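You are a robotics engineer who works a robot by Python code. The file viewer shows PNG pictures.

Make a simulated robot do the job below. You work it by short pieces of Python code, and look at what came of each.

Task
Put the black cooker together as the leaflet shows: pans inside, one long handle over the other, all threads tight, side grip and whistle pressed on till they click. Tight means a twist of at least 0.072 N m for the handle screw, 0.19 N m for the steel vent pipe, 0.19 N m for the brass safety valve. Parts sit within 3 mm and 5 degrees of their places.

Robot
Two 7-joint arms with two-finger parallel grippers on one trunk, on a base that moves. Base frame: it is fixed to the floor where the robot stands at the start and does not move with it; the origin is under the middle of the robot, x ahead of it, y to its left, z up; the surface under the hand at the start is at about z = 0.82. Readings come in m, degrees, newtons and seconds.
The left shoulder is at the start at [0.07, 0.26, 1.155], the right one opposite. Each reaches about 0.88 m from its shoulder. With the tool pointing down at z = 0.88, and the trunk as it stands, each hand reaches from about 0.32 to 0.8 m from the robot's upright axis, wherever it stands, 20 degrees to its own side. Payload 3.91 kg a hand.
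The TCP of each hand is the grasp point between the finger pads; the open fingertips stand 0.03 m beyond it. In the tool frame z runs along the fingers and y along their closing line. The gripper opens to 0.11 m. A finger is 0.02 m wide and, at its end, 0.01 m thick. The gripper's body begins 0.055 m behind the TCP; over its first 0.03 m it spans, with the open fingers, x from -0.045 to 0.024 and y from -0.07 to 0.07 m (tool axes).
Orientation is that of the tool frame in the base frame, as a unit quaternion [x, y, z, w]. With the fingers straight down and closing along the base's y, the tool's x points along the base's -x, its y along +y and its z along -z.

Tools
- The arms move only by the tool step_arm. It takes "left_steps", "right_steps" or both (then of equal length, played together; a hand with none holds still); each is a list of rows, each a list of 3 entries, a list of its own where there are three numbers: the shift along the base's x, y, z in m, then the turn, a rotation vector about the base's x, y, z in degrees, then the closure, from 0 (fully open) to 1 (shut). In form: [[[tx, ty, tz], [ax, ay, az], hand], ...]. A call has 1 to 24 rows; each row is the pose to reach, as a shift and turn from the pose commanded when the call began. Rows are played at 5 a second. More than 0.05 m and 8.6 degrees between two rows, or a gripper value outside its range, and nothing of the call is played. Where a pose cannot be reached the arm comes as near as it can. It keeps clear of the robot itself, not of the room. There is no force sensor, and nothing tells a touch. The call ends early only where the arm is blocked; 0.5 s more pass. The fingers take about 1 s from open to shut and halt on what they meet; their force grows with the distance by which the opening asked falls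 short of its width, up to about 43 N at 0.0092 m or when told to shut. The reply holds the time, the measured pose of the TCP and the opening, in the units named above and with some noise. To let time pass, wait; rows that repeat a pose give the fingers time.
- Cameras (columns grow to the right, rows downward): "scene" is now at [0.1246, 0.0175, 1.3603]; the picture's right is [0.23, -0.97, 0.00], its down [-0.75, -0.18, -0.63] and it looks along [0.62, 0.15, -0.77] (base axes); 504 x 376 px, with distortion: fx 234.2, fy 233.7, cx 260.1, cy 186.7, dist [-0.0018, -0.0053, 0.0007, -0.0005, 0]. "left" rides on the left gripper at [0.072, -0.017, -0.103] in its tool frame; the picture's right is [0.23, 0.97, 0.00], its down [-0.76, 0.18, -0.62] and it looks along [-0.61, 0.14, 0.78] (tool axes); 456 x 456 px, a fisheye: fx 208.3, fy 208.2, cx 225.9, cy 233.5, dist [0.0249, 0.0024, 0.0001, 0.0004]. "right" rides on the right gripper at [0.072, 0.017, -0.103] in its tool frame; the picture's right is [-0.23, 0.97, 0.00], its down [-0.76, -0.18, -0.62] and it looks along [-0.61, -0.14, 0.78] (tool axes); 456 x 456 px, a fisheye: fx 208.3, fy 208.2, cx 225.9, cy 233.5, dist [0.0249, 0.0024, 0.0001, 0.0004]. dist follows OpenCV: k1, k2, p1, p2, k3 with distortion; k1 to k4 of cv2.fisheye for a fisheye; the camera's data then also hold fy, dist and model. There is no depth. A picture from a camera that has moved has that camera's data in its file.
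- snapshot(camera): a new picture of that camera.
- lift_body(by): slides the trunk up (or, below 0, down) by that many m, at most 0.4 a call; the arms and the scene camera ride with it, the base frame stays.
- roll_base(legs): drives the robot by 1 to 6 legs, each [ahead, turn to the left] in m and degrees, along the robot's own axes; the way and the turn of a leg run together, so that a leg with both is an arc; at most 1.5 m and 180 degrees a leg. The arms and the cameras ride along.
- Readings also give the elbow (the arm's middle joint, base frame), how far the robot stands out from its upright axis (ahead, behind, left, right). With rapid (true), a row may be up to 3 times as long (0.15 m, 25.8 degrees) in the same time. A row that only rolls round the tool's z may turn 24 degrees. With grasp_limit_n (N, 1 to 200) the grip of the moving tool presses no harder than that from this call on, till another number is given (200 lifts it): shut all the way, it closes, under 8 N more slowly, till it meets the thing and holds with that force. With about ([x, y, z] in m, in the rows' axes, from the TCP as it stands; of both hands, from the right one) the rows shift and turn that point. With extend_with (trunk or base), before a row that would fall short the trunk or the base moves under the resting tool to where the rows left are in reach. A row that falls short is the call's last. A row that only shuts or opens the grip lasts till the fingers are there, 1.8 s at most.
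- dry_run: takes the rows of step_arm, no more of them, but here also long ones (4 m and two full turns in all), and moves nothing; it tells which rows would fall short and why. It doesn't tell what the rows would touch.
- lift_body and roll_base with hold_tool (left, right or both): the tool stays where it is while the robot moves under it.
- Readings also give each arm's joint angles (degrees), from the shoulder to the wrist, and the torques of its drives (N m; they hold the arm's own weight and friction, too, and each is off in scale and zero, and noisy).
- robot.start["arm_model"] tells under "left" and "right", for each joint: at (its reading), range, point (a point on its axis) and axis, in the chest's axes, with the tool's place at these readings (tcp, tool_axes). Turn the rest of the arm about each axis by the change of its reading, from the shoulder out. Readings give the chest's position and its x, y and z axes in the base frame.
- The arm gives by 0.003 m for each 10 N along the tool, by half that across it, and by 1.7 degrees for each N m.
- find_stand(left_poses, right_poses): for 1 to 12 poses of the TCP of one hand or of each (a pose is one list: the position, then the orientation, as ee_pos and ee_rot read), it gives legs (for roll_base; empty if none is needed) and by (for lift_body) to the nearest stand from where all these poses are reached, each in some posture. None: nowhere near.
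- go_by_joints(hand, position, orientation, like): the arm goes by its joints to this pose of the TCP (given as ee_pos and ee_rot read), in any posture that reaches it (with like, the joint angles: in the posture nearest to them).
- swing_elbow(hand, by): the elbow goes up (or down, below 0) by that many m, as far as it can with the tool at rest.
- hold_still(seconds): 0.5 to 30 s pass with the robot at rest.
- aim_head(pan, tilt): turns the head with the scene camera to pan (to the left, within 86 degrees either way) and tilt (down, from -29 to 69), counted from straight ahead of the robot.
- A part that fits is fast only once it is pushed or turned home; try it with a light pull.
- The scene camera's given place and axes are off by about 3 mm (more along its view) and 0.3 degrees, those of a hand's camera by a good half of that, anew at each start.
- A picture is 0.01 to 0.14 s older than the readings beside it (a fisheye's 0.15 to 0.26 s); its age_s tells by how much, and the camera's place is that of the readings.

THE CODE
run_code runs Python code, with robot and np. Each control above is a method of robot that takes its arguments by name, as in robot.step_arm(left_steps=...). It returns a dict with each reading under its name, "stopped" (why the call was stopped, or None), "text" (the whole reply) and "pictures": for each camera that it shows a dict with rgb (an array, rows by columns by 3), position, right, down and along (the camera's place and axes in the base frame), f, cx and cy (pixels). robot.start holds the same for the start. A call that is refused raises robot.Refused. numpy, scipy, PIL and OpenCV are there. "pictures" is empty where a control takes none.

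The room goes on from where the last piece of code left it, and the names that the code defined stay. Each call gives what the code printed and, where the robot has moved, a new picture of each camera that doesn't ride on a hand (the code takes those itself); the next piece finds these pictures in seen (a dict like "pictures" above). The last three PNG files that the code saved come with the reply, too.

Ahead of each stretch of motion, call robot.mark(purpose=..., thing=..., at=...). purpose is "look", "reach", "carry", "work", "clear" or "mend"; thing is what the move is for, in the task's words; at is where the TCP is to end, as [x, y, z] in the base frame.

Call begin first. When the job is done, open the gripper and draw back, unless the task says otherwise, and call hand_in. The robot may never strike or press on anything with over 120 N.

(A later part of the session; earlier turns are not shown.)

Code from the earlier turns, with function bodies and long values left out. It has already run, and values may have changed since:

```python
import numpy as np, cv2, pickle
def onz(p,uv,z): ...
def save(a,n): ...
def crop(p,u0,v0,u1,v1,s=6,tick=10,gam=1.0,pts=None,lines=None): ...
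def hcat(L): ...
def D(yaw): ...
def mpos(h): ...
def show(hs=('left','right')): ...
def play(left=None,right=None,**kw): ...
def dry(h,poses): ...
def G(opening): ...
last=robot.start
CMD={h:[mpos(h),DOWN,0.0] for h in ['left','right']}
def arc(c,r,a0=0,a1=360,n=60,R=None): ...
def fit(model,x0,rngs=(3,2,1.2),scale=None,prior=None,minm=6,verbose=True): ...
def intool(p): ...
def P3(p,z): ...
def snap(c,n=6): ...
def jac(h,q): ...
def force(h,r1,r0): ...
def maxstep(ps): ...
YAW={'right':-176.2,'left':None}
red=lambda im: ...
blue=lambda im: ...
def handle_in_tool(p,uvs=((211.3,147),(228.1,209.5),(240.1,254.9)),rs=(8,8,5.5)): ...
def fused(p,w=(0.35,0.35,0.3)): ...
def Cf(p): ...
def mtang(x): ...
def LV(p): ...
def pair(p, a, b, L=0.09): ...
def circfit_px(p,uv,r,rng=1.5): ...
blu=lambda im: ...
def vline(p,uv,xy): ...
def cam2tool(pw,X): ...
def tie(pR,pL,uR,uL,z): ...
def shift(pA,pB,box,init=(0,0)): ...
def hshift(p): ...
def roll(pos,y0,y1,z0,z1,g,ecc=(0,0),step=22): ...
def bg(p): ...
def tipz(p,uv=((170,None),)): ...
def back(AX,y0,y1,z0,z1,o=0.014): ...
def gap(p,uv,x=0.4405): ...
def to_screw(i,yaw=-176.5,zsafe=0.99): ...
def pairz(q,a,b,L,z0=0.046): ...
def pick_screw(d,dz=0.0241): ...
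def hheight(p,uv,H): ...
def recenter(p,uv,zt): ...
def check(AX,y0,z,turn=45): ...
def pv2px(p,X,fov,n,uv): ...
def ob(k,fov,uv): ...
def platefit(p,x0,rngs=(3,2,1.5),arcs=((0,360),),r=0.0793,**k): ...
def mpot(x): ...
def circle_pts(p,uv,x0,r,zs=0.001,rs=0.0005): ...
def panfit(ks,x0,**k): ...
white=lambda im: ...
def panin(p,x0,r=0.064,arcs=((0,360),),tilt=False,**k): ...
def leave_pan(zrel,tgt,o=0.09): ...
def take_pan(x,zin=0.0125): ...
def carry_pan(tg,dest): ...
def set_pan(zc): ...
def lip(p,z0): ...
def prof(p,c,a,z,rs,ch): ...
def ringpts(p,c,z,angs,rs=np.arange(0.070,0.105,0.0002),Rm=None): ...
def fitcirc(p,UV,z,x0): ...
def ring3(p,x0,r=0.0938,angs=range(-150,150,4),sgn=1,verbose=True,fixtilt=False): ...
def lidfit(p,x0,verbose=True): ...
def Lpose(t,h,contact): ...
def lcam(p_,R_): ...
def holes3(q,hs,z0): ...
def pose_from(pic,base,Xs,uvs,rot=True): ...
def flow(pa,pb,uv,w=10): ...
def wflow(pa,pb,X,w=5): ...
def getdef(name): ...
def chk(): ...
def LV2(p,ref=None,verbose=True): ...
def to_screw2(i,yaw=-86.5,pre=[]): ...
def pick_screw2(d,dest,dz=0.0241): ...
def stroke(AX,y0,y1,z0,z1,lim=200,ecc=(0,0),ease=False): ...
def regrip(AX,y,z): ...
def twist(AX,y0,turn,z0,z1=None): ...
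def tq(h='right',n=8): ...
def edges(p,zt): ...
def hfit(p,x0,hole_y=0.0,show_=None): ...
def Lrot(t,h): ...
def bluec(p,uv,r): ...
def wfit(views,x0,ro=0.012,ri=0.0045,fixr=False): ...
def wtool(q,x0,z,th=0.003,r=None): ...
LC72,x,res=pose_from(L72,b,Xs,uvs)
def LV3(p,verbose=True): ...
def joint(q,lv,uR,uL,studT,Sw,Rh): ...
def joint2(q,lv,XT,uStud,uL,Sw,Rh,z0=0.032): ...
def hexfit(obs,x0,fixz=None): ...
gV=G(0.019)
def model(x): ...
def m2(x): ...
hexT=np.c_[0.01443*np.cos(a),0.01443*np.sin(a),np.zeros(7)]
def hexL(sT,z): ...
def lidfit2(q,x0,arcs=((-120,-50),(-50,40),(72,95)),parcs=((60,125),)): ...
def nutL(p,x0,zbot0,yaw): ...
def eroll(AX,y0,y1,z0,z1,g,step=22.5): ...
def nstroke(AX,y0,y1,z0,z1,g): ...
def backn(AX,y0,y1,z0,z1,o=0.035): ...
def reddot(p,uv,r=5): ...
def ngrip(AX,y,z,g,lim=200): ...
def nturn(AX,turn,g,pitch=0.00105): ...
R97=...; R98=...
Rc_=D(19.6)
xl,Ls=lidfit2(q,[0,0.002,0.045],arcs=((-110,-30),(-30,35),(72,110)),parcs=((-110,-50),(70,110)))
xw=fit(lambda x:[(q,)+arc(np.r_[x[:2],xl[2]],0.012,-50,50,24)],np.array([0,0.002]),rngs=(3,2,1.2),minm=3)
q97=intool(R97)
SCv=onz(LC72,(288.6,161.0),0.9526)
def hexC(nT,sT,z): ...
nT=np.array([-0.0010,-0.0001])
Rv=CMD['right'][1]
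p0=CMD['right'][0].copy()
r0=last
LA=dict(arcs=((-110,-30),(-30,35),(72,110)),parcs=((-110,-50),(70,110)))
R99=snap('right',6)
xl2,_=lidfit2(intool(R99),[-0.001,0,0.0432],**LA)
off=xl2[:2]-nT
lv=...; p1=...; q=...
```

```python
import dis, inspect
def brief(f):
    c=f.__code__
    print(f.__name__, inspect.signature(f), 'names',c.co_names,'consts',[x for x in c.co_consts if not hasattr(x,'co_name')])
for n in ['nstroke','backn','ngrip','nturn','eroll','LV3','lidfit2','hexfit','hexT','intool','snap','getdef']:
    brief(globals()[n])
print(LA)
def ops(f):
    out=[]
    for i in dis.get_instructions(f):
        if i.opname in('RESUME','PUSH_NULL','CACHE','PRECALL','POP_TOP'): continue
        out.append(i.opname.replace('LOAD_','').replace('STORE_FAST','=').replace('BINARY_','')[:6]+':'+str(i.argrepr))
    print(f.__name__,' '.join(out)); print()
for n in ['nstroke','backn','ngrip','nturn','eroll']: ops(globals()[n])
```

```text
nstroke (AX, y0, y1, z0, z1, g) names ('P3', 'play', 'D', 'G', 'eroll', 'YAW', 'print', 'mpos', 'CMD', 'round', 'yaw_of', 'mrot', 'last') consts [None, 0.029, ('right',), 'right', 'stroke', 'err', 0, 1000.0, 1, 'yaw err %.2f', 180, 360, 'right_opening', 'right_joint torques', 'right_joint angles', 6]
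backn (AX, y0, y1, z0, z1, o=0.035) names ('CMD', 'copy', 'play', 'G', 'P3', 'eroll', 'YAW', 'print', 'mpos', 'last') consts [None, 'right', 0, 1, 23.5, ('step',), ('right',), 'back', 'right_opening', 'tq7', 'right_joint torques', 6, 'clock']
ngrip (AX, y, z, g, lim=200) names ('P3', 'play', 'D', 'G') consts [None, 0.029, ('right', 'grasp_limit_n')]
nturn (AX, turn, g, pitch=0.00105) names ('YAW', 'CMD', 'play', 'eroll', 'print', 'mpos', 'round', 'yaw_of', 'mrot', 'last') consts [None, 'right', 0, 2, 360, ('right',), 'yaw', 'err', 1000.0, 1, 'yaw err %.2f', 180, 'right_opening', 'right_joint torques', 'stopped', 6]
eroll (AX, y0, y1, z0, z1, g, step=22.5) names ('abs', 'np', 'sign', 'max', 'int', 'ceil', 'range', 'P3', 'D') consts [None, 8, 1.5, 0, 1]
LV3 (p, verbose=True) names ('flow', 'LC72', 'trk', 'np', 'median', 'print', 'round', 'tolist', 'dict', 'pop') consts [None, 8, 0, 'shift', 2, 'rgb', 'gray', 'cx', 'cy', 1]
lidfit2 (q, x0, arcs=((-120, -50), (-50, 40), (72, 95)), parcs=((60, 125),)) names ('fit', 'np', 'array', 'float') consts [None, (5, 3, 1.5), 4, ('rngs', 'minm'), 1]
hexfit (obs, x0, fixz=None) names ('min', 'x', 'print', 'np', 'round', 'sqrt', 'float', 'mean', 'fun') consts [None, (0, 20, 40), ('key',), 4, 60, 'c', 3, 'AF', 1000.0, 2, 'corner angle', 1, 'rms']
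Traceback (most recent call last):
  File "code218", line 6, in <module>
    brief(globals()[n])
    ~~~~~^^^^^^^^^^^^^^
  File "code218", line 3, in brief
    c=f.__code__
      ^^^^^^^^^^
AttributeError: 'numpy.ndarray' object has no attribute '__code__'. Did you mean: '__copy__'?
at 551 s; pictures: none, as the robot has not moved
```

```python
print(hexT, LA)
def ops(f):
    out=[]
    for i in dis.get_instructions(f):
        if i.opname in('RESUME','PUSH_NULL','CACHE','PRECALL','POP_TOP'): continue
        out.append(i.opname.replace('LOAD_','').replace('STORE_FAST','=').replace('BINARY_','')[:4]+':'+str(i.argrepr))
    print(f.__name__,' '.join(out)); print()
for n in ['nstroke','backn','ngrip','nturn','eroll']: ops(globals()[n])
pr=snap('right',3); pl=snap('left',3)
from PIL import Image
Image.fromarray(pr['rgb']).resize((912,912),Image.LANCZOS).save('a.png')
Image.fromarray(pl['rgb']).resize((912,912),Image.LANCZOS).save('b.png')
show()
```

```text
[[ 1.44300000e-02  0.00000000e+00  0.00000000e+00]
 [ 7.21500000e-03  1.24967466e-02  0.00000000e+00]
 [-7.21500000e-03  1.24967466e-02  0.00000000e+00]
 [-1.44300000e-02  1.76716533e-18  0.00000000e+00]
 [-7.21500000e-03 -1.24967466e-02  0.00000000e+00]
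 [ 7.21500000e-03 -1.24967466e-02  0.00000000e+00]
 [ 1.44300000e-02 -3.53433066e-18  0.00000000e+00]] {'arcs': ((-110, -30), (-30, 35), (72, 110)), 'parcs': ((-110, -50), (70, 110))}
nstroke GLOB:P3 + NULL FAST:AX, z0 CALL: =:p GLOB:play + NULL FAST:p GLOB:D + NULL FAST:y0 CALL: GLOB:G + NULL CONS:0.029 CALL: BUIL: FAST:p GLOB:D + NULL FAST:y0 CALL: FAST:g BUIL: FAST:p GLOB:D + NULL FAST:y0 CALL: FAST:g BUIL: BUIL: GLOB:eroll + NULL FAST:AX, y0 FAST:y1, z0 FAST:z1, g CALL: OP:+ CONS:('right',) CALL: FAST:y1 GLOB:YAW CONS:'right' STOR: GLOB:print + NULL CONS:'stroke' GLOB:mpos + NULL CONS:'right' CALL: CONS:'err' GLOB:mpos + NULL CONS:'right' CALL: GLOB:CMD CONS:'right' SUBS: CONS:0 SUBS: OP:- CONS:1000.0 OP:* ATTR:round + NULL|self CONS:1 CALL: CONS:'yaw err %.2f' GLOB:yaw_of + NULL GLOB:mrot + NULL CONS:'right' CALL: CALL: FAST:y1 OP:- CONS:180 OP:+ CONS:360 OP:% CONS:180 OP:- OP:% GLOB:last CONS:'right_opening' SUBS: GLOB:last CONS:'right_joint torques' SUBS: GLOB:last CONS:'right_joint angles' SUBS: CONS:6 SUBS: CALL: RETU:None

backn GLOB:CMD CONS:'right' SUBS: CONS:0 SUBS: ATTR:copy + NULL|self CALL: =:p GLOB:CMD CONS:'right' SUBS: CONS:1 SUBS: =:R_ GLOB:play + NULL FAST:p, R_ GLOB:G + NULL FAST:o CALL: BUIL: GLOB:P3 + NULL FAST:AX, z0 CALL: FAST:R_ GLOB:G + NULL FAST:o CALL: BUIL: BUIL: GLOB:eroll + NULL FAST:AX, y0 FAST:y1, z0 FAST:z1 GLOB:G + NULL FAST:o CALL: CONS:23.5 CONS:('step',) CALL: OP:+ CONS:('right',) CALL: FAST:y1 GLOB:YAW CONS:'right' STOR: GLOB:print + NULL CONS:'back' GLOB:mpos + NULL CONS:'right' CALL: GLOB:last CONS:'right_opening' SUBS: CONS:'tq7' GLOB:last CONS:'right_joint torques' SUBS: CONS:6 SUBS: GLOB:last CONS:'clock' SUBS: CALL: RETU:None

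ngrip GLOB:P3 + NULL FAST:AX, z CALL: =:p GLOB:play + NULL FAST:p GLOB:D + NULL FAST:y CALL: GLOB:G + NULL CONS:0.029 CALL: BUIL: FAST:p GLOB:D + NULL FAST:y CALL: FAST:g BUIL: FAST:p GLOB:D + NULL FAST:y CALL: FAST:g BUIL: BUIL: FAST:lim CONS:('right', 'grasp_limit_n') CALL: RETU:None

nturn GLOB:YAW CONS:'right' SUBS: =:y0 GLOB:CMD CONS:'right' SUBS: CONS:0 SUBS: CONS:2 SUBS: =:z0 GLOB:play + NULL GLOB:eroll + NULL FAST:AX, y0 FAST:y0, turn OP:- FAST:z0, z0 FAST:pitch, turn OP:* CONS:360 OP:/ OP:- FAST:g CALL: CONS:('right',) CALL: FAST:y0, turn OP:- GLOB:YAW CONS:'right' STOR: GLOB:print + NULL CONS:'yaw' GLOB:YAW CONS:'right' SUBS: CONS:'err' GLOB:mpos + NULL CONS:'right' CALL: GLOB:CMD CONS:'right' SUBS: CONS:0 SUBS: OP:- CONS:1000.0 OP:* ATTR:round + NULL|self CONS:1 CALL: CONS:'yaw err %.2f' GLOB:yaw_of + NULL GLOB:mrot + NULL CONS:'right' CALL: CALL: GLOB:YAW CONS:'right' SUBS: OP:- CONS:180 OP:+ CONS:360 OP:% CONS:180 OP:- OP:% GLOB:last CONS:'right_opening' SUBS: GLOB:last CONS:'right_joint torques' SUBS: GLOB:last CONS:'stopped' SUBS: CALL: GLOB:last CONS:'right_joint torques' SUBS: CONS:6 SUBS: RETU:

eroll GLOB:abs + NULL FAST:y1, y0 OP:- CALL: =:T GLOB:np ATTR:sign + NULL|self FAST:y1, y0 OP:- CALL: =_FA:s, T CONS:8 OP:- FAST:T CONS:1.5 OP:- FAST:T BUIL: GET_: FAST:t SWAP: BUIL: SWAP: GET_: FOR_:to L3 =_FA:t, t CONS:0 COMP:bool(>) POP_:to L2 JUMP:to L1 FAST:t LIST: JUMP:to L1 END_: =:tail =:t GLOB:max + NULL GLOB:int + NULL GLOB:np ATTR:ceil + NULL|self FAST:tail CONS:0 SUBS: FAST:step OP:/ CALL: CALL: CONS:1 CALL: =:n GLOB:range + NULL FAST:n CONS:1 OP:- CALL: GET_: FAST:i SWAP: BUIL: SWAP: GET_: FOR_:to L5 =_FA:i, tail CONS:0 SUBS: FAST:i CONS:1 OP:+ OP:* FAST:n OP:/ LIST: JUMP:to L4 END_: SWAP: =:i FAST:tail OP:+ =:angs FAST:angs GET_: FAST:a SWAP: BUIL: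 SWAP: GET_: FOR_:to L7 =:a GLOB:P3 + NULL FAST:AX, z0 FAST:z1, z0 OP:- FAST:a OP:* FAST:T OP:/ OP:+ CALL: GLOB:D + NULL FAST:y0, s FAST:a OP:* OP:+ CALL: FAST:g BUIL: LIST: JUMP:to L6 END_: SWAP: =:a RETU: SWAP: SWAP: =:t RERA: SWAP: SWAP: =:i RERA: SWAP: SWAP: =:a RERA:

Traceback (most recent call last):
  File "code219", line 11, in <module>
    Image.fromarray(pr['rgb']).resize((912,912),Image.LANCZOS).save('a.png')
    ~~~~~~~~~~~~~~~^^^^^^^^^^^
TypeError: Cannot handle this data type: (1, 1, 3), <f4
at 551 s; pictures: none, as the robot has not moved
```

```python
def sv(p,name,box=None,scale=2):
    a=np.clip(p['rgb'] if isinstance(p,dict) else p,0,255).astype(np.uint8)
    if box: a=a[box[1]:box[3],box[0]:box[2]]
    Image.fromarray(a).resize((int(a.shape[1]*scale),int(a.shape[0]*scale)),Image.LANCZOS).save(name)
print(pr['rgb'].max())
sv(pr,'a.png'); sv(pl,'b.png')
show()
print(p1,CMD['right'][0])
```

```text
252.66667
left pos [0.3727 0.3165 0.9609] err(mm) [-0.  -1.3  3.1] rerr [ 0.25 -0.56  0.18] yaw -177.3 open 0.0003
   q [43.7, 23.0, -118.0, 115.0, 55.6, -42.5, -150.0] tq [11.4, 1.41, 3.24, 4.54, 0.08, -0.17, 0.13]
right pos [0.4677 0.2632 0.9847] err(mm) [ 0.8 -0.8  0.2] rerr [ 0.04 -0.23 -0.42] yaw 19.6 open 0.0245
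   q [89.7, 14.9, -115.6, 111.2, -65.9, -9.4, -148.9] tq [19.15, -0.09, 5.84, 0.69, 0.32, 0.22, 0.28]
   t 550.8 stopped None chest [0.084, 0.0365, 1.3643] base [0.0864, 0.0341, 46.4]
[0.46694642 0.264003   0.987     ] [0.46694642 0.264003   0.9845    ]
at 551 s; pictures: a.png, b.png
```

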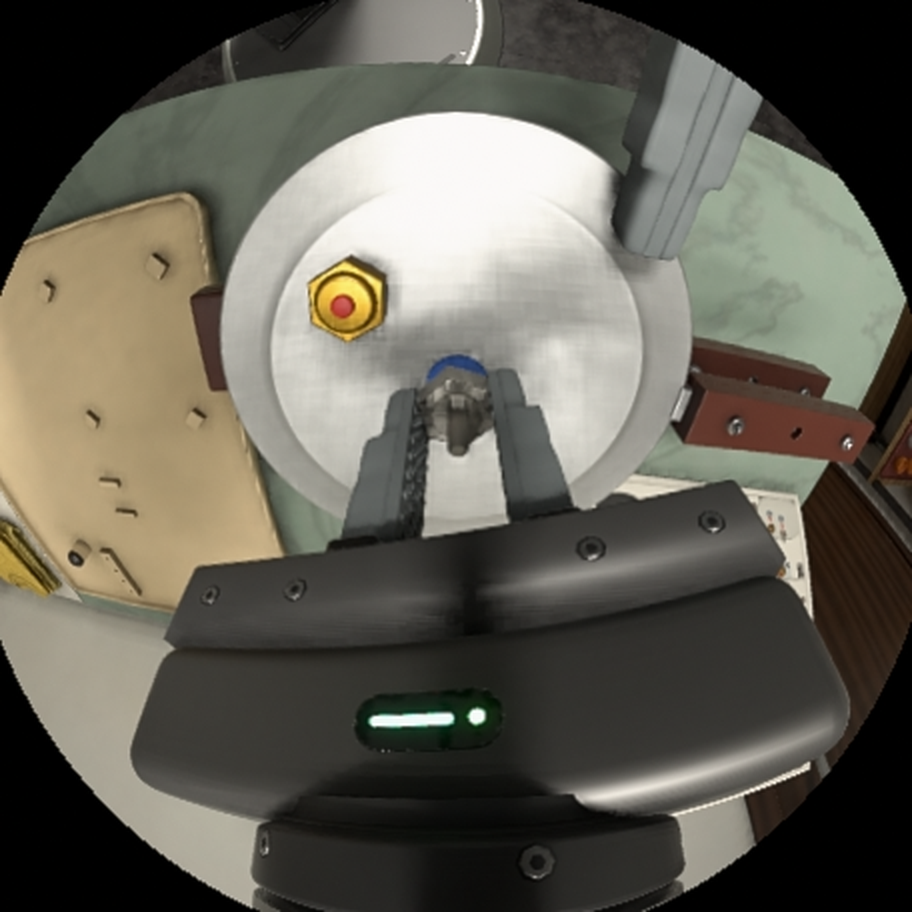

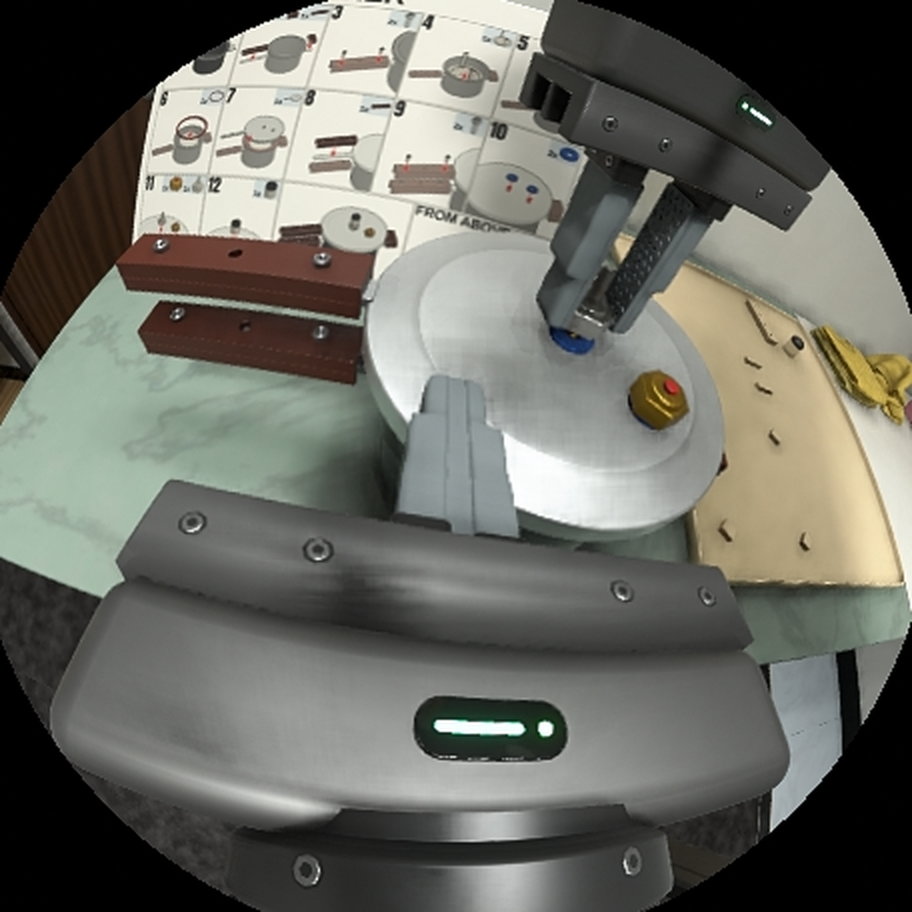

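```python
p1=CMD['right'][0].copy()+Rv.apply([0.85*off[0],0.85*off[1],0])
robot.mark(purpose="carry",thing="steel vent pipe",at=[float(p1[0]),float(p1[1]),0.9808])
play(right=[(P3(p1,0.9838),Rv,gV),(P3(p1,0.9828),Rv,gV),(P3(p1,0.9818),Rv,gV),(P3(p1,0.9812),Rv,gV)])
show(['right']); print(force('right',last,r0))
pr=snap('right',3); pl=snap('left',3)
x=lidfit2(intool(pr),xl2,**LA); print(x)
sv(pr,'a.png',(178,150,278,250),8); sv(pl,'b.png',(248,120,328,200),10)
```

```text
right pos [0.4664 0.2639 0.9813] err(mm) [ 0.3 -0.4  0.1] rerr [-0.13  0.09 -0.42] yaw 19.6 open 0.0245
   q [89.2, 14.8, -115.8, 110.9, -65.7, -9.7, -149.2] tq [21.24, 1.23, 6.33, -0.27, -0.17, -0.08, 0.19]
   t 551.8 stopped None chest [0.0841, 0.0366, 1.3642] base [0.0864, 0.0341, 46.4]
[3.  0.4 3.5]
32/32:-0.14~0.33 26/26:-0.04~0.24 13/15:0.06~0.33 20/20:0.07~0.12 13/13:0.07~0.14
(array([-1.48522422e-03, -3.09644322e-05,  3.92931556e-02]), [array([[-0.03585825, -0.09447007,  0.04079316],
       [-0.03170616, -0.09587952,  0.04079316],
       [-0.02749654, -0.09710651,  0.04079316],
       [-0.02323741, -0.09814871,  0.04079316],
       [-0.01893687, -0.09900414,  0.04079316],
       [-0.01460311, -0.09967117,  0.04079316],
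       [-0.01024438, -0.10014853,  0.04079316],
       [-0.00586897, -0.10043531,  0.04079316],
       [-0.00148522, -0.10053096,  0.04079316],
       [ 0.00289852, -0.10043531,  0.04079316],
       [ 0.00727393, -0.10014853,  0.04079316],
       [ 0.01163266, -0.09967117,  0.04079316],
       [ 0.01596642, -0.09900414,  0.04079316],
       [ 0.02026696, -0.09814871,  0.04079316],
       [ 0.02452609, -0.09710651,  0.04079316],
       [ 0.02873571, -0.09587952,  0.04079316],
       [ 0.0328878 , -0.09447007,  0.04079316],
       [ 0.03697446, -0.09288086,  0.04079316],
       [ 0.04098791, -0.0911149 ,  0.04079316],
       [ 0.04492051, -0.08917555,  0.04079316],
       [ 0.04876478, -0.08706652,  0.04079316],
       [ 0.05251339, -0.0847918 ,  0.04079316],
       [ 0.05615921, -0.08235574,  0.04079316],
       [ 0.0596953 , -0.07976298,  0.04079316],
       [ 0.06311493, -0.07701843,  0.04079316],
       [ 0.06641159, -0.07412734,  0.04079316],
       [ 0.06957901, -0.0710952 ,  0.04079316],
       [ 0.07261115, -0.06792778,  0.04079316],
       [ 0.07550224, -0.06463112,  0.04079316],
       [ 0.07824679, -0.06121149,  0.04079316],
       [ 0.08083956, -0.0576754 ,  0.04079316],
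       [ 0.08327562, -0.05402958,  0.04079316]]), array([[ 8.55503289e-02, -5.02809644e-02,  4.07931556e-02],
       [ 8.76593645e-02, -4.64367001e-02,  4.07931556e-02],
       [ 8.95987084e-02, -4.25040997e-02,  4.07931556e-02],
       [ 9.13646688e-02, -3.84906494e-02,  4.07931556e-02],
       [ 9.29538842e-02, -3.44039888e-02,  4.07931556e-02],
       [ 9.43633293e-02, -3.02518973e-02,  4.07931556e-02],
       [ 9.55903213e-02, -2.60422785e-02,  4.07931556e-02],
       [ 9.66325245e-02, -2.17831456e-02,  4.07931556e-02],
       [ 9.74879550e-02, -1.74826063e-02,  4.07931556e-02],
       [ 9.81549843e-02, -1.31488468e-02,  4.07931556e-02],
       [ 9.86323429e-02, -8.79011658e-03,  4.07931556e-02],
       [ 9.89191220e-02, -4.41471286e-03,  4.07931556e-02],
       [ 9.90147758e-02, -3.09644322e-05,  4.07931556e-02],
       [ 9.89191220e-02,  4.35278400e-03,  4.07931556e-02],
       [ 9.86323429e-02,  8.72818771e-03,  4.07931556e-02],
       [ 9.81549843e-02,  1.30869179e-02,  4.07931556e-02],
       [ 9.74879550e-02,  1.74206774e-02,  4.07931556e-02],
       [ 9.66325245e-02,  2.17212168e-02,  4.07931556e-02],
       [ 9.55903213e-02,  2.59803496e-02,  4.07931556e-02],
       [ 9.43633293e-02,  3.01899684e-02,  4.07931556e-02],
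       [ 9.29538842e-02,  3.43420600e-02,  4.07931556e-02],
       [ 9.13646688e-02,  3.84287205e-02,  4.07931556e-02],
       [ 8.95987084e-02,  4.24421709e-02,  4.07931556e-02],
       [ 8.76593645e-02,  4.63747712e-02,  4.07931556e-02],
       [ 8.55503289e-02,  5.02190356e-02,  4.07931556e-02],
       [ 8.32756161e-02,  5.39676462e-02,  4.07931556e-02]]), array([[ 0.02957098,  0.09555022,  0.04079316],
       [ 0.02531589,  0.0968295 ,  0.04079316],
       [ 0.0210084 ,  0.09791947,  0.04079316],
       [ 0.01665695,  0.09881797,  0.04079316],
       [ 0.01227004,  0.09952326,  0.04079316],
       [ 0.00785624,  0.10003395,  0.04079316],
       [ 0.00342418,  0.10034905,  0.04079316],
       [-0.00101748,  0.10046795,  0.04079316],
       [-0.00546005,  0.1003904 ,  0.04079316],
       [-0.00989485,  0.10011657,  0.04079316],
       [-0.01431321,  0.09964698,  0.04079316],
       [-0.0187065 ,  0.09898256,  0.04079316],
       [-0.02306612,  0.0981246 ,  0.04079316],
       [-0.02738357,  0.09707478,  0.04079316],
       [-0.03165039,  0.09583515,  0.04079316]]), array([[-0.02778657, -0.07229333,  0.03929316],
       [-0.02396861, -0.0735708 ,  0.03929316],
       [-0.02008902, -0.07464671,  0.03929316],
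       [-0.01615844, -0.07551809,  0.03929316],
       [-0.01218764, -0.07618258,  0.03929316],
       [-0.0081875 , -0.07663834,  0.03929316],
       [-0.004169  , -0.07688412,  0.03929316],
       [-0.00014313, -0.07691925,  0.03929316],
       [ 0.00387905, -0.07674364,  0.03929316],
       [ 0.00788653, -0.07635776,  0.03929316],
       [ 0.01186832, -0.07576268,  0.03929316],
       [ 0.01581351, -0.07496002,  0.03929316],
       [ 0.01971129, -0.07395199,  0.03929316],
       [ 0.02355097, -0.07274134,  0.03929316],
       [ 0.02732202, -0.0713314 ,  0.03929316],
       [ 0.03101412, -0.06972603,  0.03929316],
       [ 0.03461714, -0.06792963,  0.03929316],
       [ 0.0381212 , -0.06594713,  0.03929316],
       [ 0.04151671, -0.06378395,  0.03929316],
       [ 0.04479435, -0.06144604,  0.03929316]]), array([[ 0.02481612,  0.0722314 ,  0.03929316],
       [ 0.02089941,  0.07353899,  0.03929316],
       [ 0.01691815,  0.07463446,  0.03929316],
       [ 0.01288383,  0.07551465,  0.03929316],
       [ 0.00880808,  0.07617703,  0.03929316],
       [ 0.00470265,  0.07661967,  0.03929316],
       [ 0.00057939,  0.07684132,  0.03929316],
       [-0.00354983,  0.07684132,  0.03929316],
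       [-0.0076731 ,  0.07661967,  0.03929316],
       [-0.01177853,  0.07617703,  0.03929316],
       [-0.01585428,  0.07551465,  0.03929316],
       [-0.0198886 ,  0.07463446,  0.03929316],
       [-0.02386986,  0.07353899,  0.03929316]])])
at 552 s; pictures: scene, a.png, b.png
```

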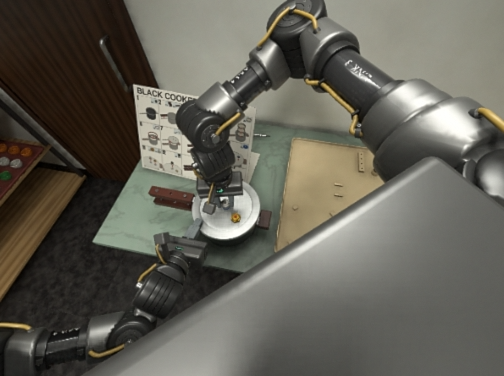

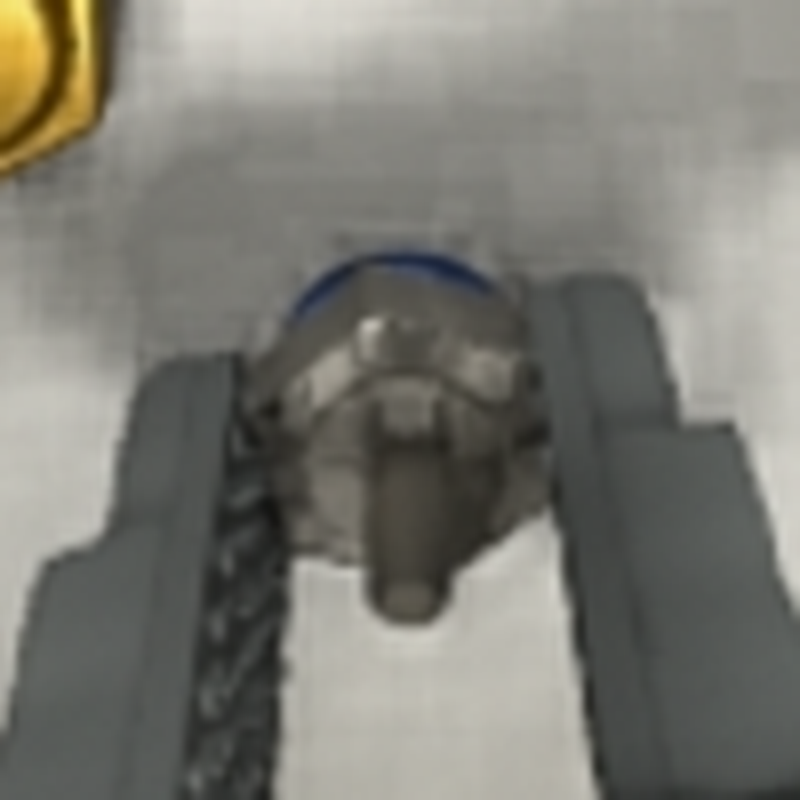

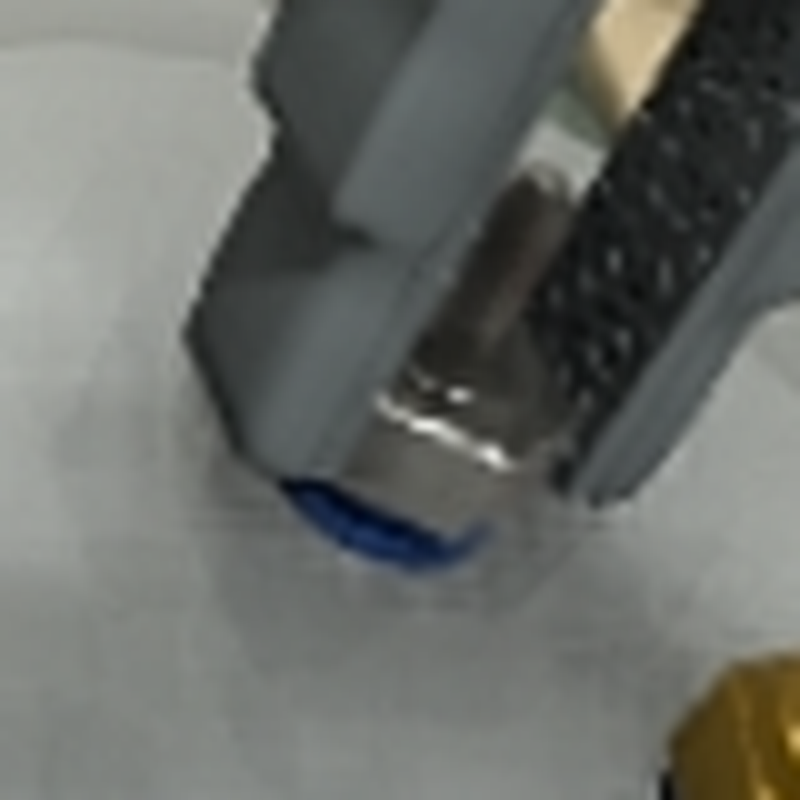

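```python
r1=last
p1=p1+Rv.apply([-0.0003,0,0])
robot.mark(purpose="carry",thing="steel vent pipe",at=[float(p1[0]),float(p1[1]),0.9792])
play(right=[(P3(p1,0.9802),Rv,gV),(P3(p1,0.9792),Rv,gV)])
show(['right']); print(force('right',last,r0),force('right',last,r1))
pr=snap('right',3); pl=snap('left',3)
xl3=lidfit2(intool(pr),x[0],**LA)[0]; print(xl3*1000)
sv(pr,'a.png',(178,150,278,250),8); sv(pl,'b.png',(248,120,328,200),10)
```

```text
right pos [0.4664 0.2639 0.9813] err(mm) [-0.  -0.5  2.1] rerr [-0.11 -0.02 -0.42] yaw 19.6 open 0.0245
   q [89.1, 14.8, -115.8, 110.7, -65.6, -9.7, -149.4] tq [19.17, 1.15, 5.34, -0.64, 0.03, -0.22, 0.19]
   t 552.4 stopped None chest [0.0839, 0.0346, 1.3653] base [0.0864, 0.0341, 46.4]
[ 2.9  1.4 -2.8] [-0.1  1.  -6.3]
32/32:-0.12~0.29 26/26:0.00~0.24 13/15:0.08~0.31 20/20:0.08~0.13 13/13:0.09~0.14
[-1.48225041 -0.07818857 39.26985749]
at 553 s; pictures: scene, a.png, b.png
```

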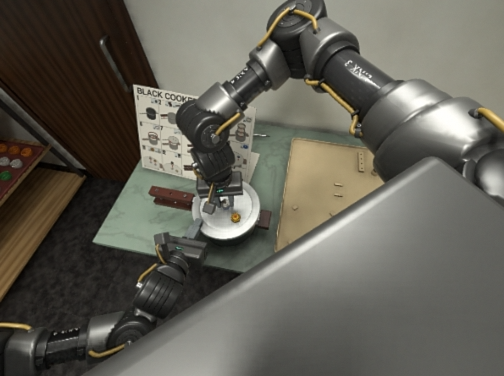

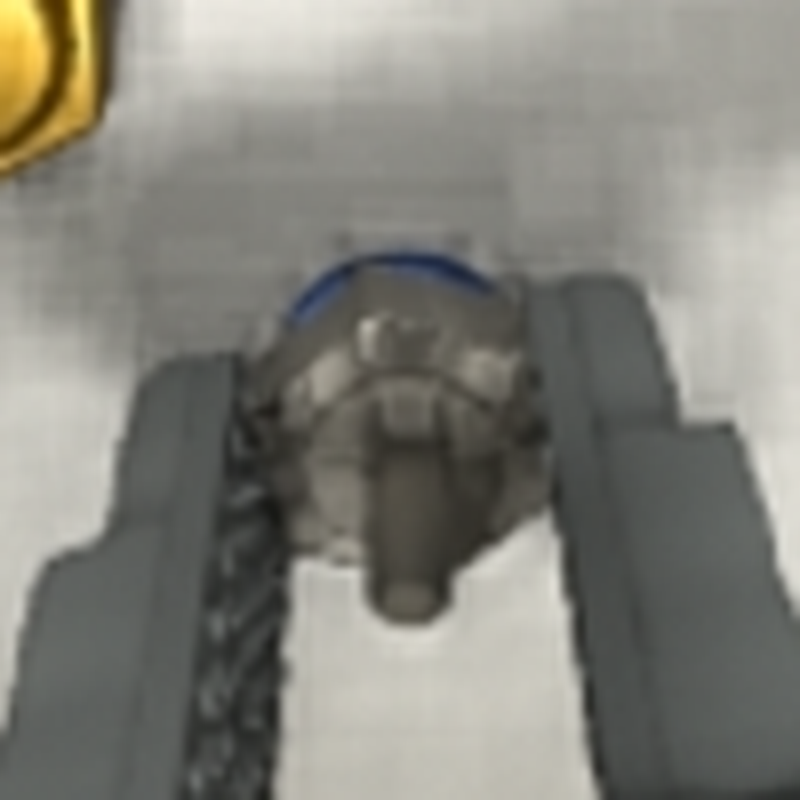

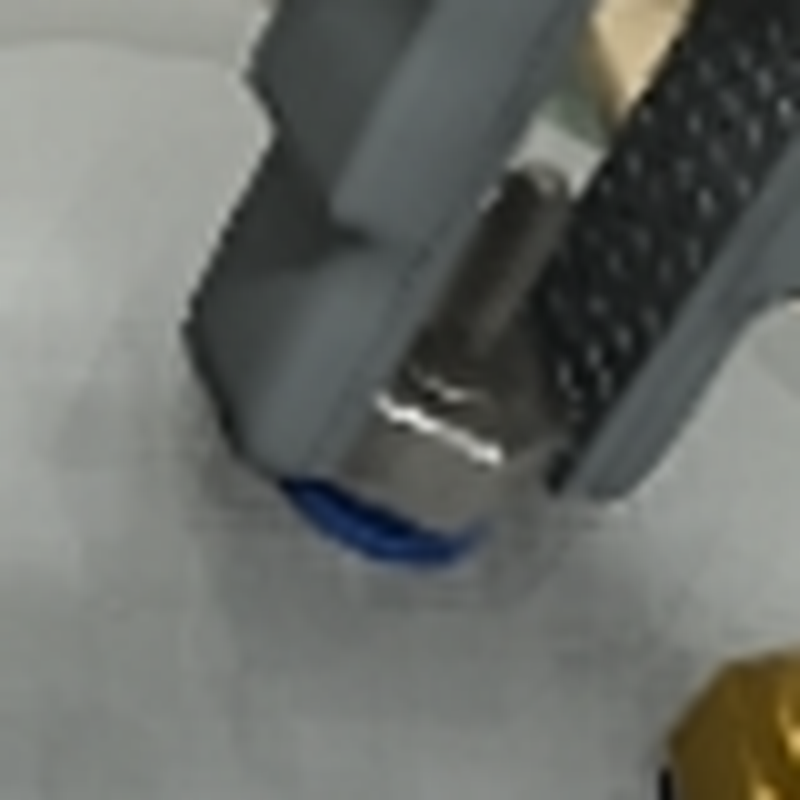

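```python
AX=p1+Rv.apply([nT[0]-0.0002,nT[1],0])
robot.mark(purpose="work",thing="steel vent pipe",at=[float(AX[0]),float(AX[1]),0.9785])
def eroll2(AX,y0,y1,z0,z1,g,ecc):
    return [(p-R.apply([ecc[0],ecc[1],0]),R,gg) for p,R,gg in eroll(AX,y0,y1,z0,z1,g)]
ps=eroll2(AX,20,-280,0.9793,0.9783,gV,(nT[0]-0.0002,nT[1]))
print(len(ps),maxstep(ps),dry('right',ps))
play(right=ps); YAW['right']=-280
show(['right']); print(force('right',last,r0))
pl=snap('left',3); pr=snap('right',3); LV3(pl)
sv(pr,'a.png',(178,150,278,250),8); sv(pl,'b.png',(248,120,328,200),10)
```

```text
15 (np.float64(0.0), 22.5) every row is in reach
right pos [0.4667 0.2625 0.98  ] err(mm) [-0.6 -1.1  1.7] rerr [-0.07  0.09 -0.23] yaw 79.8 open 0.0245
   q [84.6, 16.7, -108.8, 110.0, -72.3, -11.6, 148.7] tq [20.03, 1.32, 5.59, -0.44, -0.38, -0.12, 0.24]
   t 555.8 stopped None chest [0.0836, 0.0347, 1.3648] base [0.0864, 0.0341, 46.4]
[3.5 0.  0.2]
shift [[0.41, -0.95], [0.91, -1.27], [0.53, -0.85]]
at 556 s; pictures: scene, a.png, b.png
```

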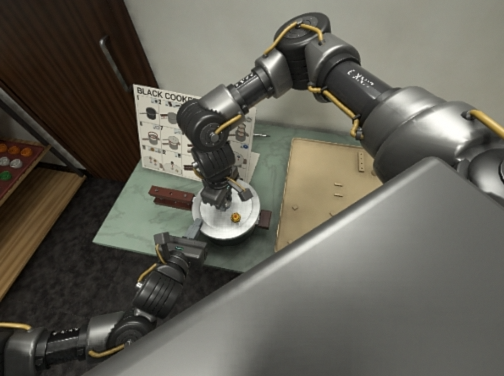

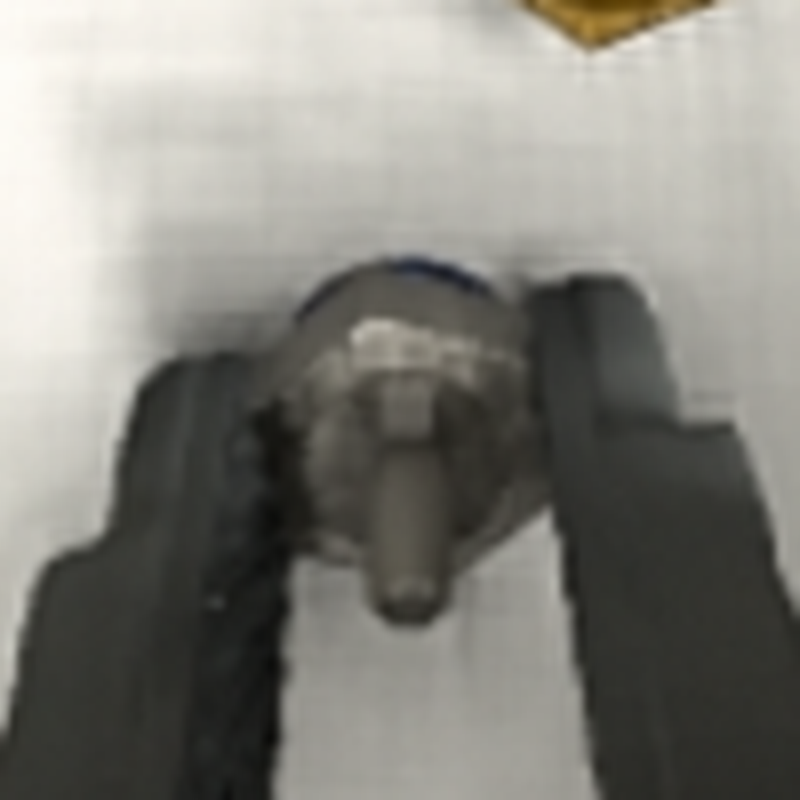

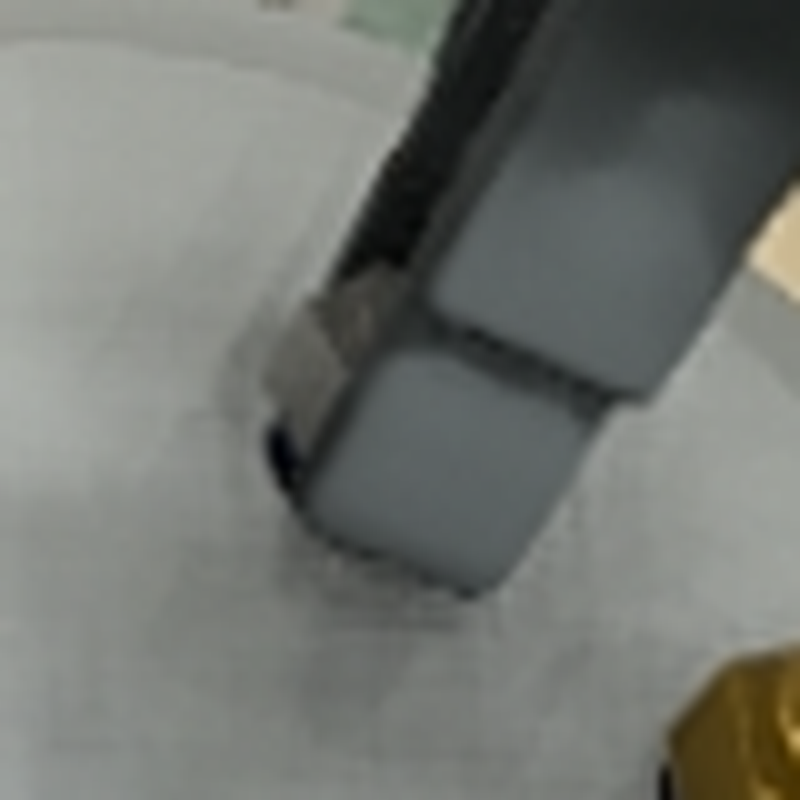

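```python
robot.mark(purpose="work",thing="steel vent pipe",at=[float(AX[0]),float(AX[1]),0.9793])
backn(AX,-280,20,0.9796,0.9793)
show(['right'])
pl=snap('left',3); pr=snap('right',3); LV3(pl)
xl4=lidfit2(intool(pr),xl3,**LA)[0]; print(xl4*1000)
sv(pr,'a.png',(178,150,278,250),8); sv(pl,'b.png',(248,120,328,200),10)
```

```text
back [0.4669 0.2642 0.9785] 0.0354 tq7 0.18 559.9
right pos [0.4669 0.2642 0.9785] err(mm) [-0.7 -0.6 -0.8] rerr [-0.02  0.11 -0.3 ] yaw 19.7 open 0.0354
   q [95.7, 10.9, -126.5, 111.3, -54.7, -6.8, -147.1] tq [21.36, 1.64, 5.72, -0.3, 0.15, 0.25, 0.18]
   t 559.9 stopped None chest [0.0847, 0.0356, 1.3634] base [0.0864, 0.0341, 46.4]
shift [[0.4, -0.66], [1.08, -1.08], [0.46, -0.56]]
32/32:-0.20~0.31 26/26:0.00~0.22 14/15:0.12~0.49 20/20:-0.00~0.12 13/13:0.08~0.11
[-0.06969721 -0.94116417 37.39718868]
at 560 s; pictures: scene, a.png, b.png
```

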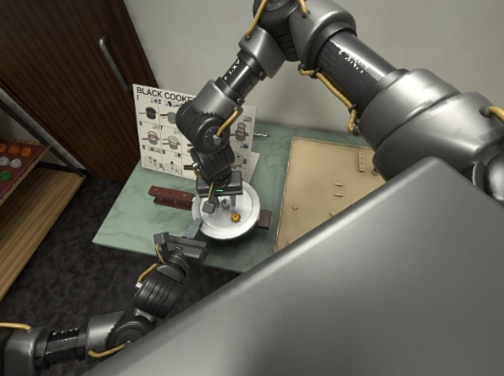

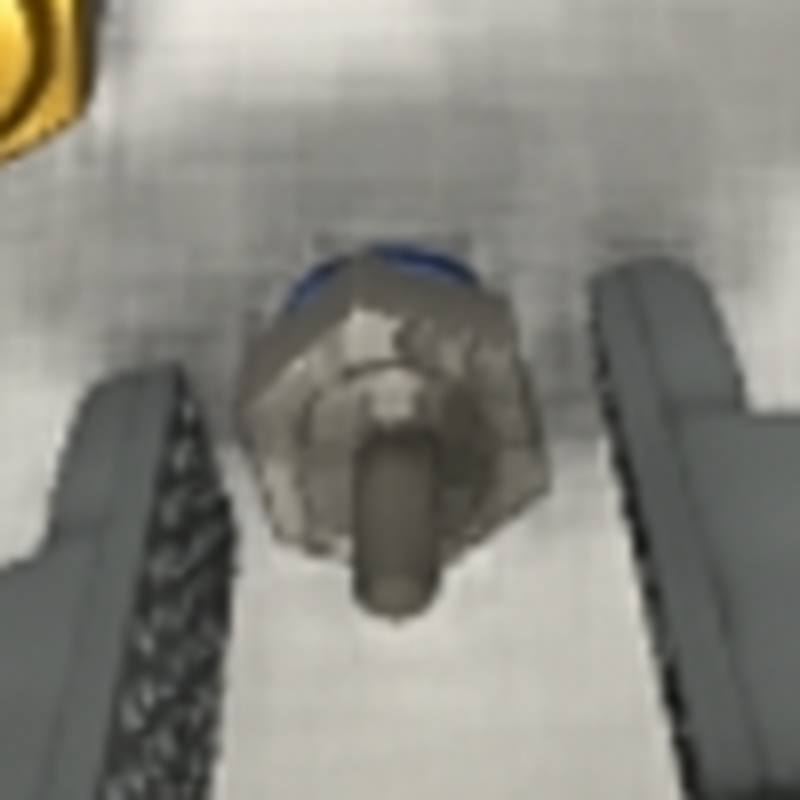

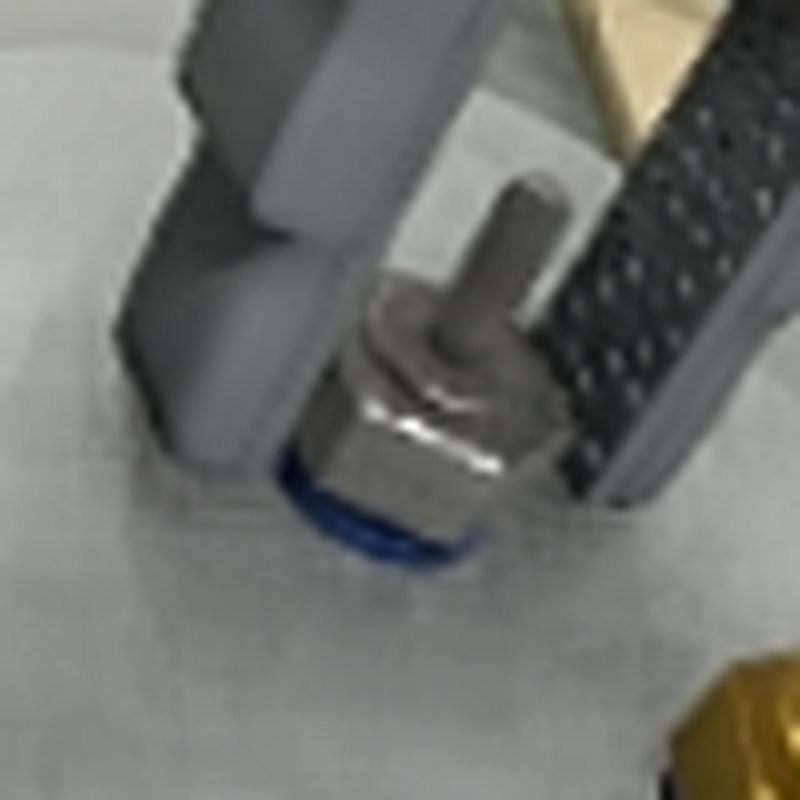

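```python
AX=AX+Rv.apply([0.0002,-0.0007,0])
robot.mark(purpose="work",thing="steel vent pipe",at=[float(AX[0]),float(AX[1]),0.9784])
nstroke(AX,20,-280,0.9793,0.9784,gV)
print(force('right',last,r0))
if abs(last['right_joint torques'][6]-0.24)<0.15 and not last['stopped']:
    backn(AX,-280,20,0.9787,0.9785)
    show(['right'])
    pl=snap('left',3); pr=snap('right',3); LV3(pl)
    xl5=lidfit2(intool(pr),xl4,**LA)[0]; print(xl5*1000)
    sv(pr,'a.png',(178,150,278,250),8); sv(pl,'b.png',(248,120,328,200),10)
```

```text
stroke [0.4659 0.266  0.978 ] err [-1.7  2.  -0.4] yaw err -0.55 0.0242 [20.87, 3.2, 5.73, 0.55, -1.13, 0.09, 0.24] 149.2
[ 4.8 -3.6  5.1]
back [0.4679 0.2636 0.9774] 0.0356 tq7 0.21 568.3
right pos [0.4679 0.2636 0.9774] err(mm) [ 0.3 -0.4 -1.1] rerr [-0.13  0.09 -0.3 ] yaw 19.7 open 0.0356
   q [96.5, 10.5, -128.1, 111.5, -53.0, -6.5, -146.9] tq [20.92, 1.11, 5.4, 0.25, 0.28, 0.17, 0.21]
   t 568.3 stopped None chest [0.0848, 0.0358, 1.3636] base [0.0864, 0.0341, 46.4]
shift [[-0.0, -0.42], [0.14, -0.47], [0.11, -0.55]]
31/32:-0.11~0.25 26/26:-0.09~0.21 13/15:0.06~0.48 20/20:0.00~0.11 13/13:0.15~0.08
[-1.29470184  1.10981068 36.51734347]
at 568 s; pictures: scene, a.png, b.png
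```

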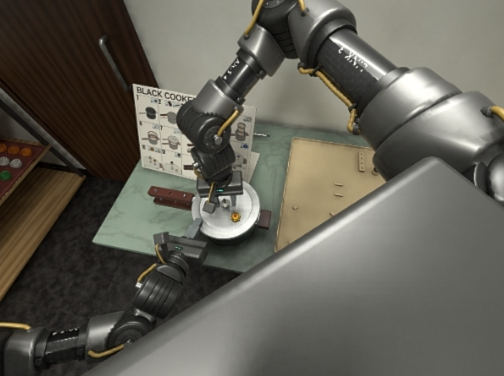

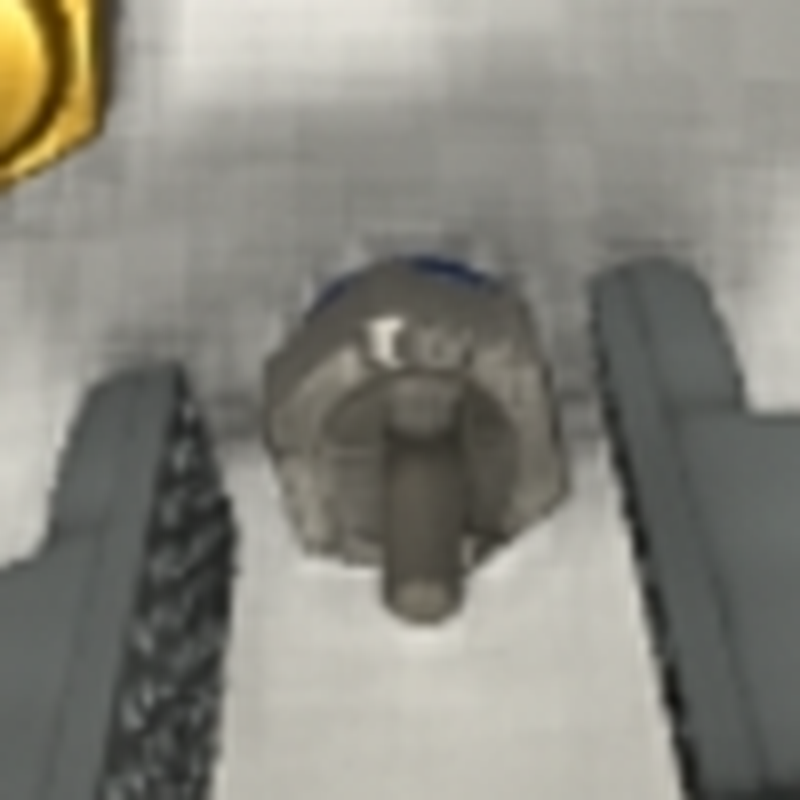

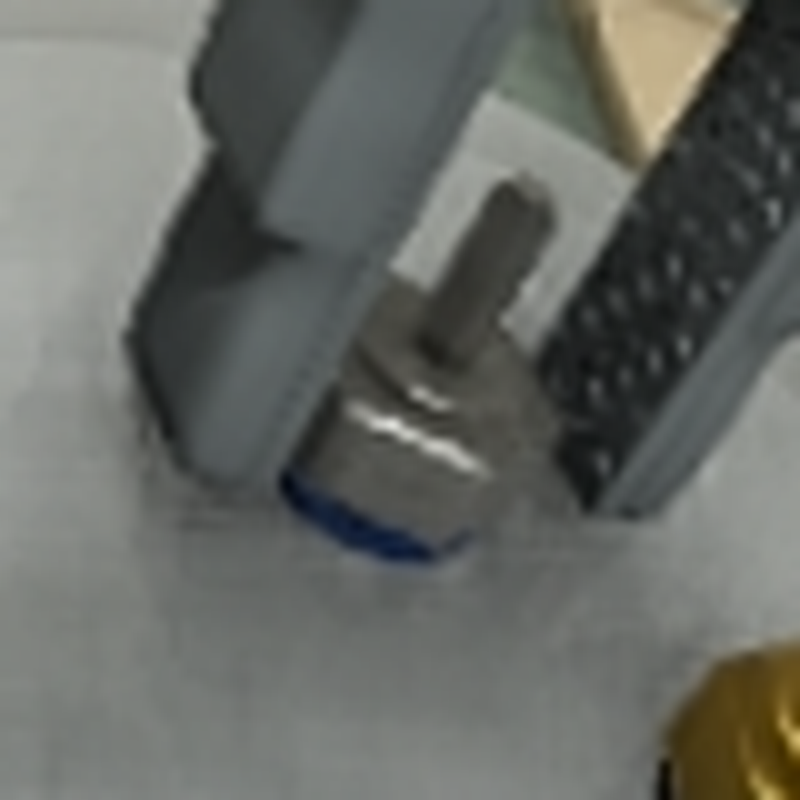

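```python
AX=AX+Rv.apply([-0.0008,0.0008,0])
robot.mark(purpose="work",thing="steel vent pipe",at=[float(AX[0]),float(AX[1]),0.9777])
p=P3(AX,0.9786)
play(right=[(p,D(20),G(0.029)),(p,D(20),gV),(p,D(20),gV)]+eroll(AX,20,-280,0.9786,0.9777,gV),grasp_limit_n=18); YAW['right']=-280
show(['right']); print(force('right',last,r0))
tq=last['right_joint torques'][6]
if abs(tq-0.24)<0.12 and not last['stopped'] and last['right_opening']<0.0255:
    backn(AX,-280,20,0.9781,0.9779)
    show(['right'])
pl=snap('left',3); pr=snap('right',3); LV3(pl)
if YAW['right']==20:
    xl6=lidfit2(intool(pr),xl5,**LA)[0]; print(xl6*1000)
sv(pr,'a.png',(178,150,278,250),8); sv(pl,'b.png',(248,120,328,200),10)
```

```text
right pos [0.4672 0.2657 0.9774] err(mm) [-0.9  0.6 -0.3] rerr [-0.05  0.41 -0.39] yaw 79.6 open 0.0247
   q [86.4, 15.8, -112.1, 109.5, -69.0, -10.5, 148.9] tq [22.14, 2.46, 5.79, 0.34, -0.63, -0.01, 0.3]
   t 572.9 stopped None chest [0.0838, 0.0363, 1.3642] base [0.0864, 0.0341, 46.4]
[ 4.4 -1.9  6.3]
back [0.4686 0.2645 0.977 ] 0.0347 tq7 0.28 577.0
right pos [0.4686 0.2645 0.977 ] err(mm) [ 0.5 -0.6 -0.9] rerr [ 0.21  0.15 -0.3 ] yaw 19.7 open 0.0347
   q [95.9, 11.2, -126.5, 111.5, -54.6, -6.8, -147.3] tq [20.38, 0.68, 5.8, -0.27, 0.17, 0.14, 0.28]
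   t 577.0 stopped None chest [0.0845, 0.0343, 1.3606] base [0.0864, 0.0341, 46.4]
shift [[-0.11, -0.56], [0.23, -0.55], [-0.06, -0.75]]
31/32:-0.19~0.31 26/26:-0.07~0.27 13/15:0.14~0.26 20/20:0.08~0.12 13/13:0.05~0.09
[ 0.34256907 -0.18363916 36.46772444]
at 577 s; pictures: scene, a.png, b.png
```

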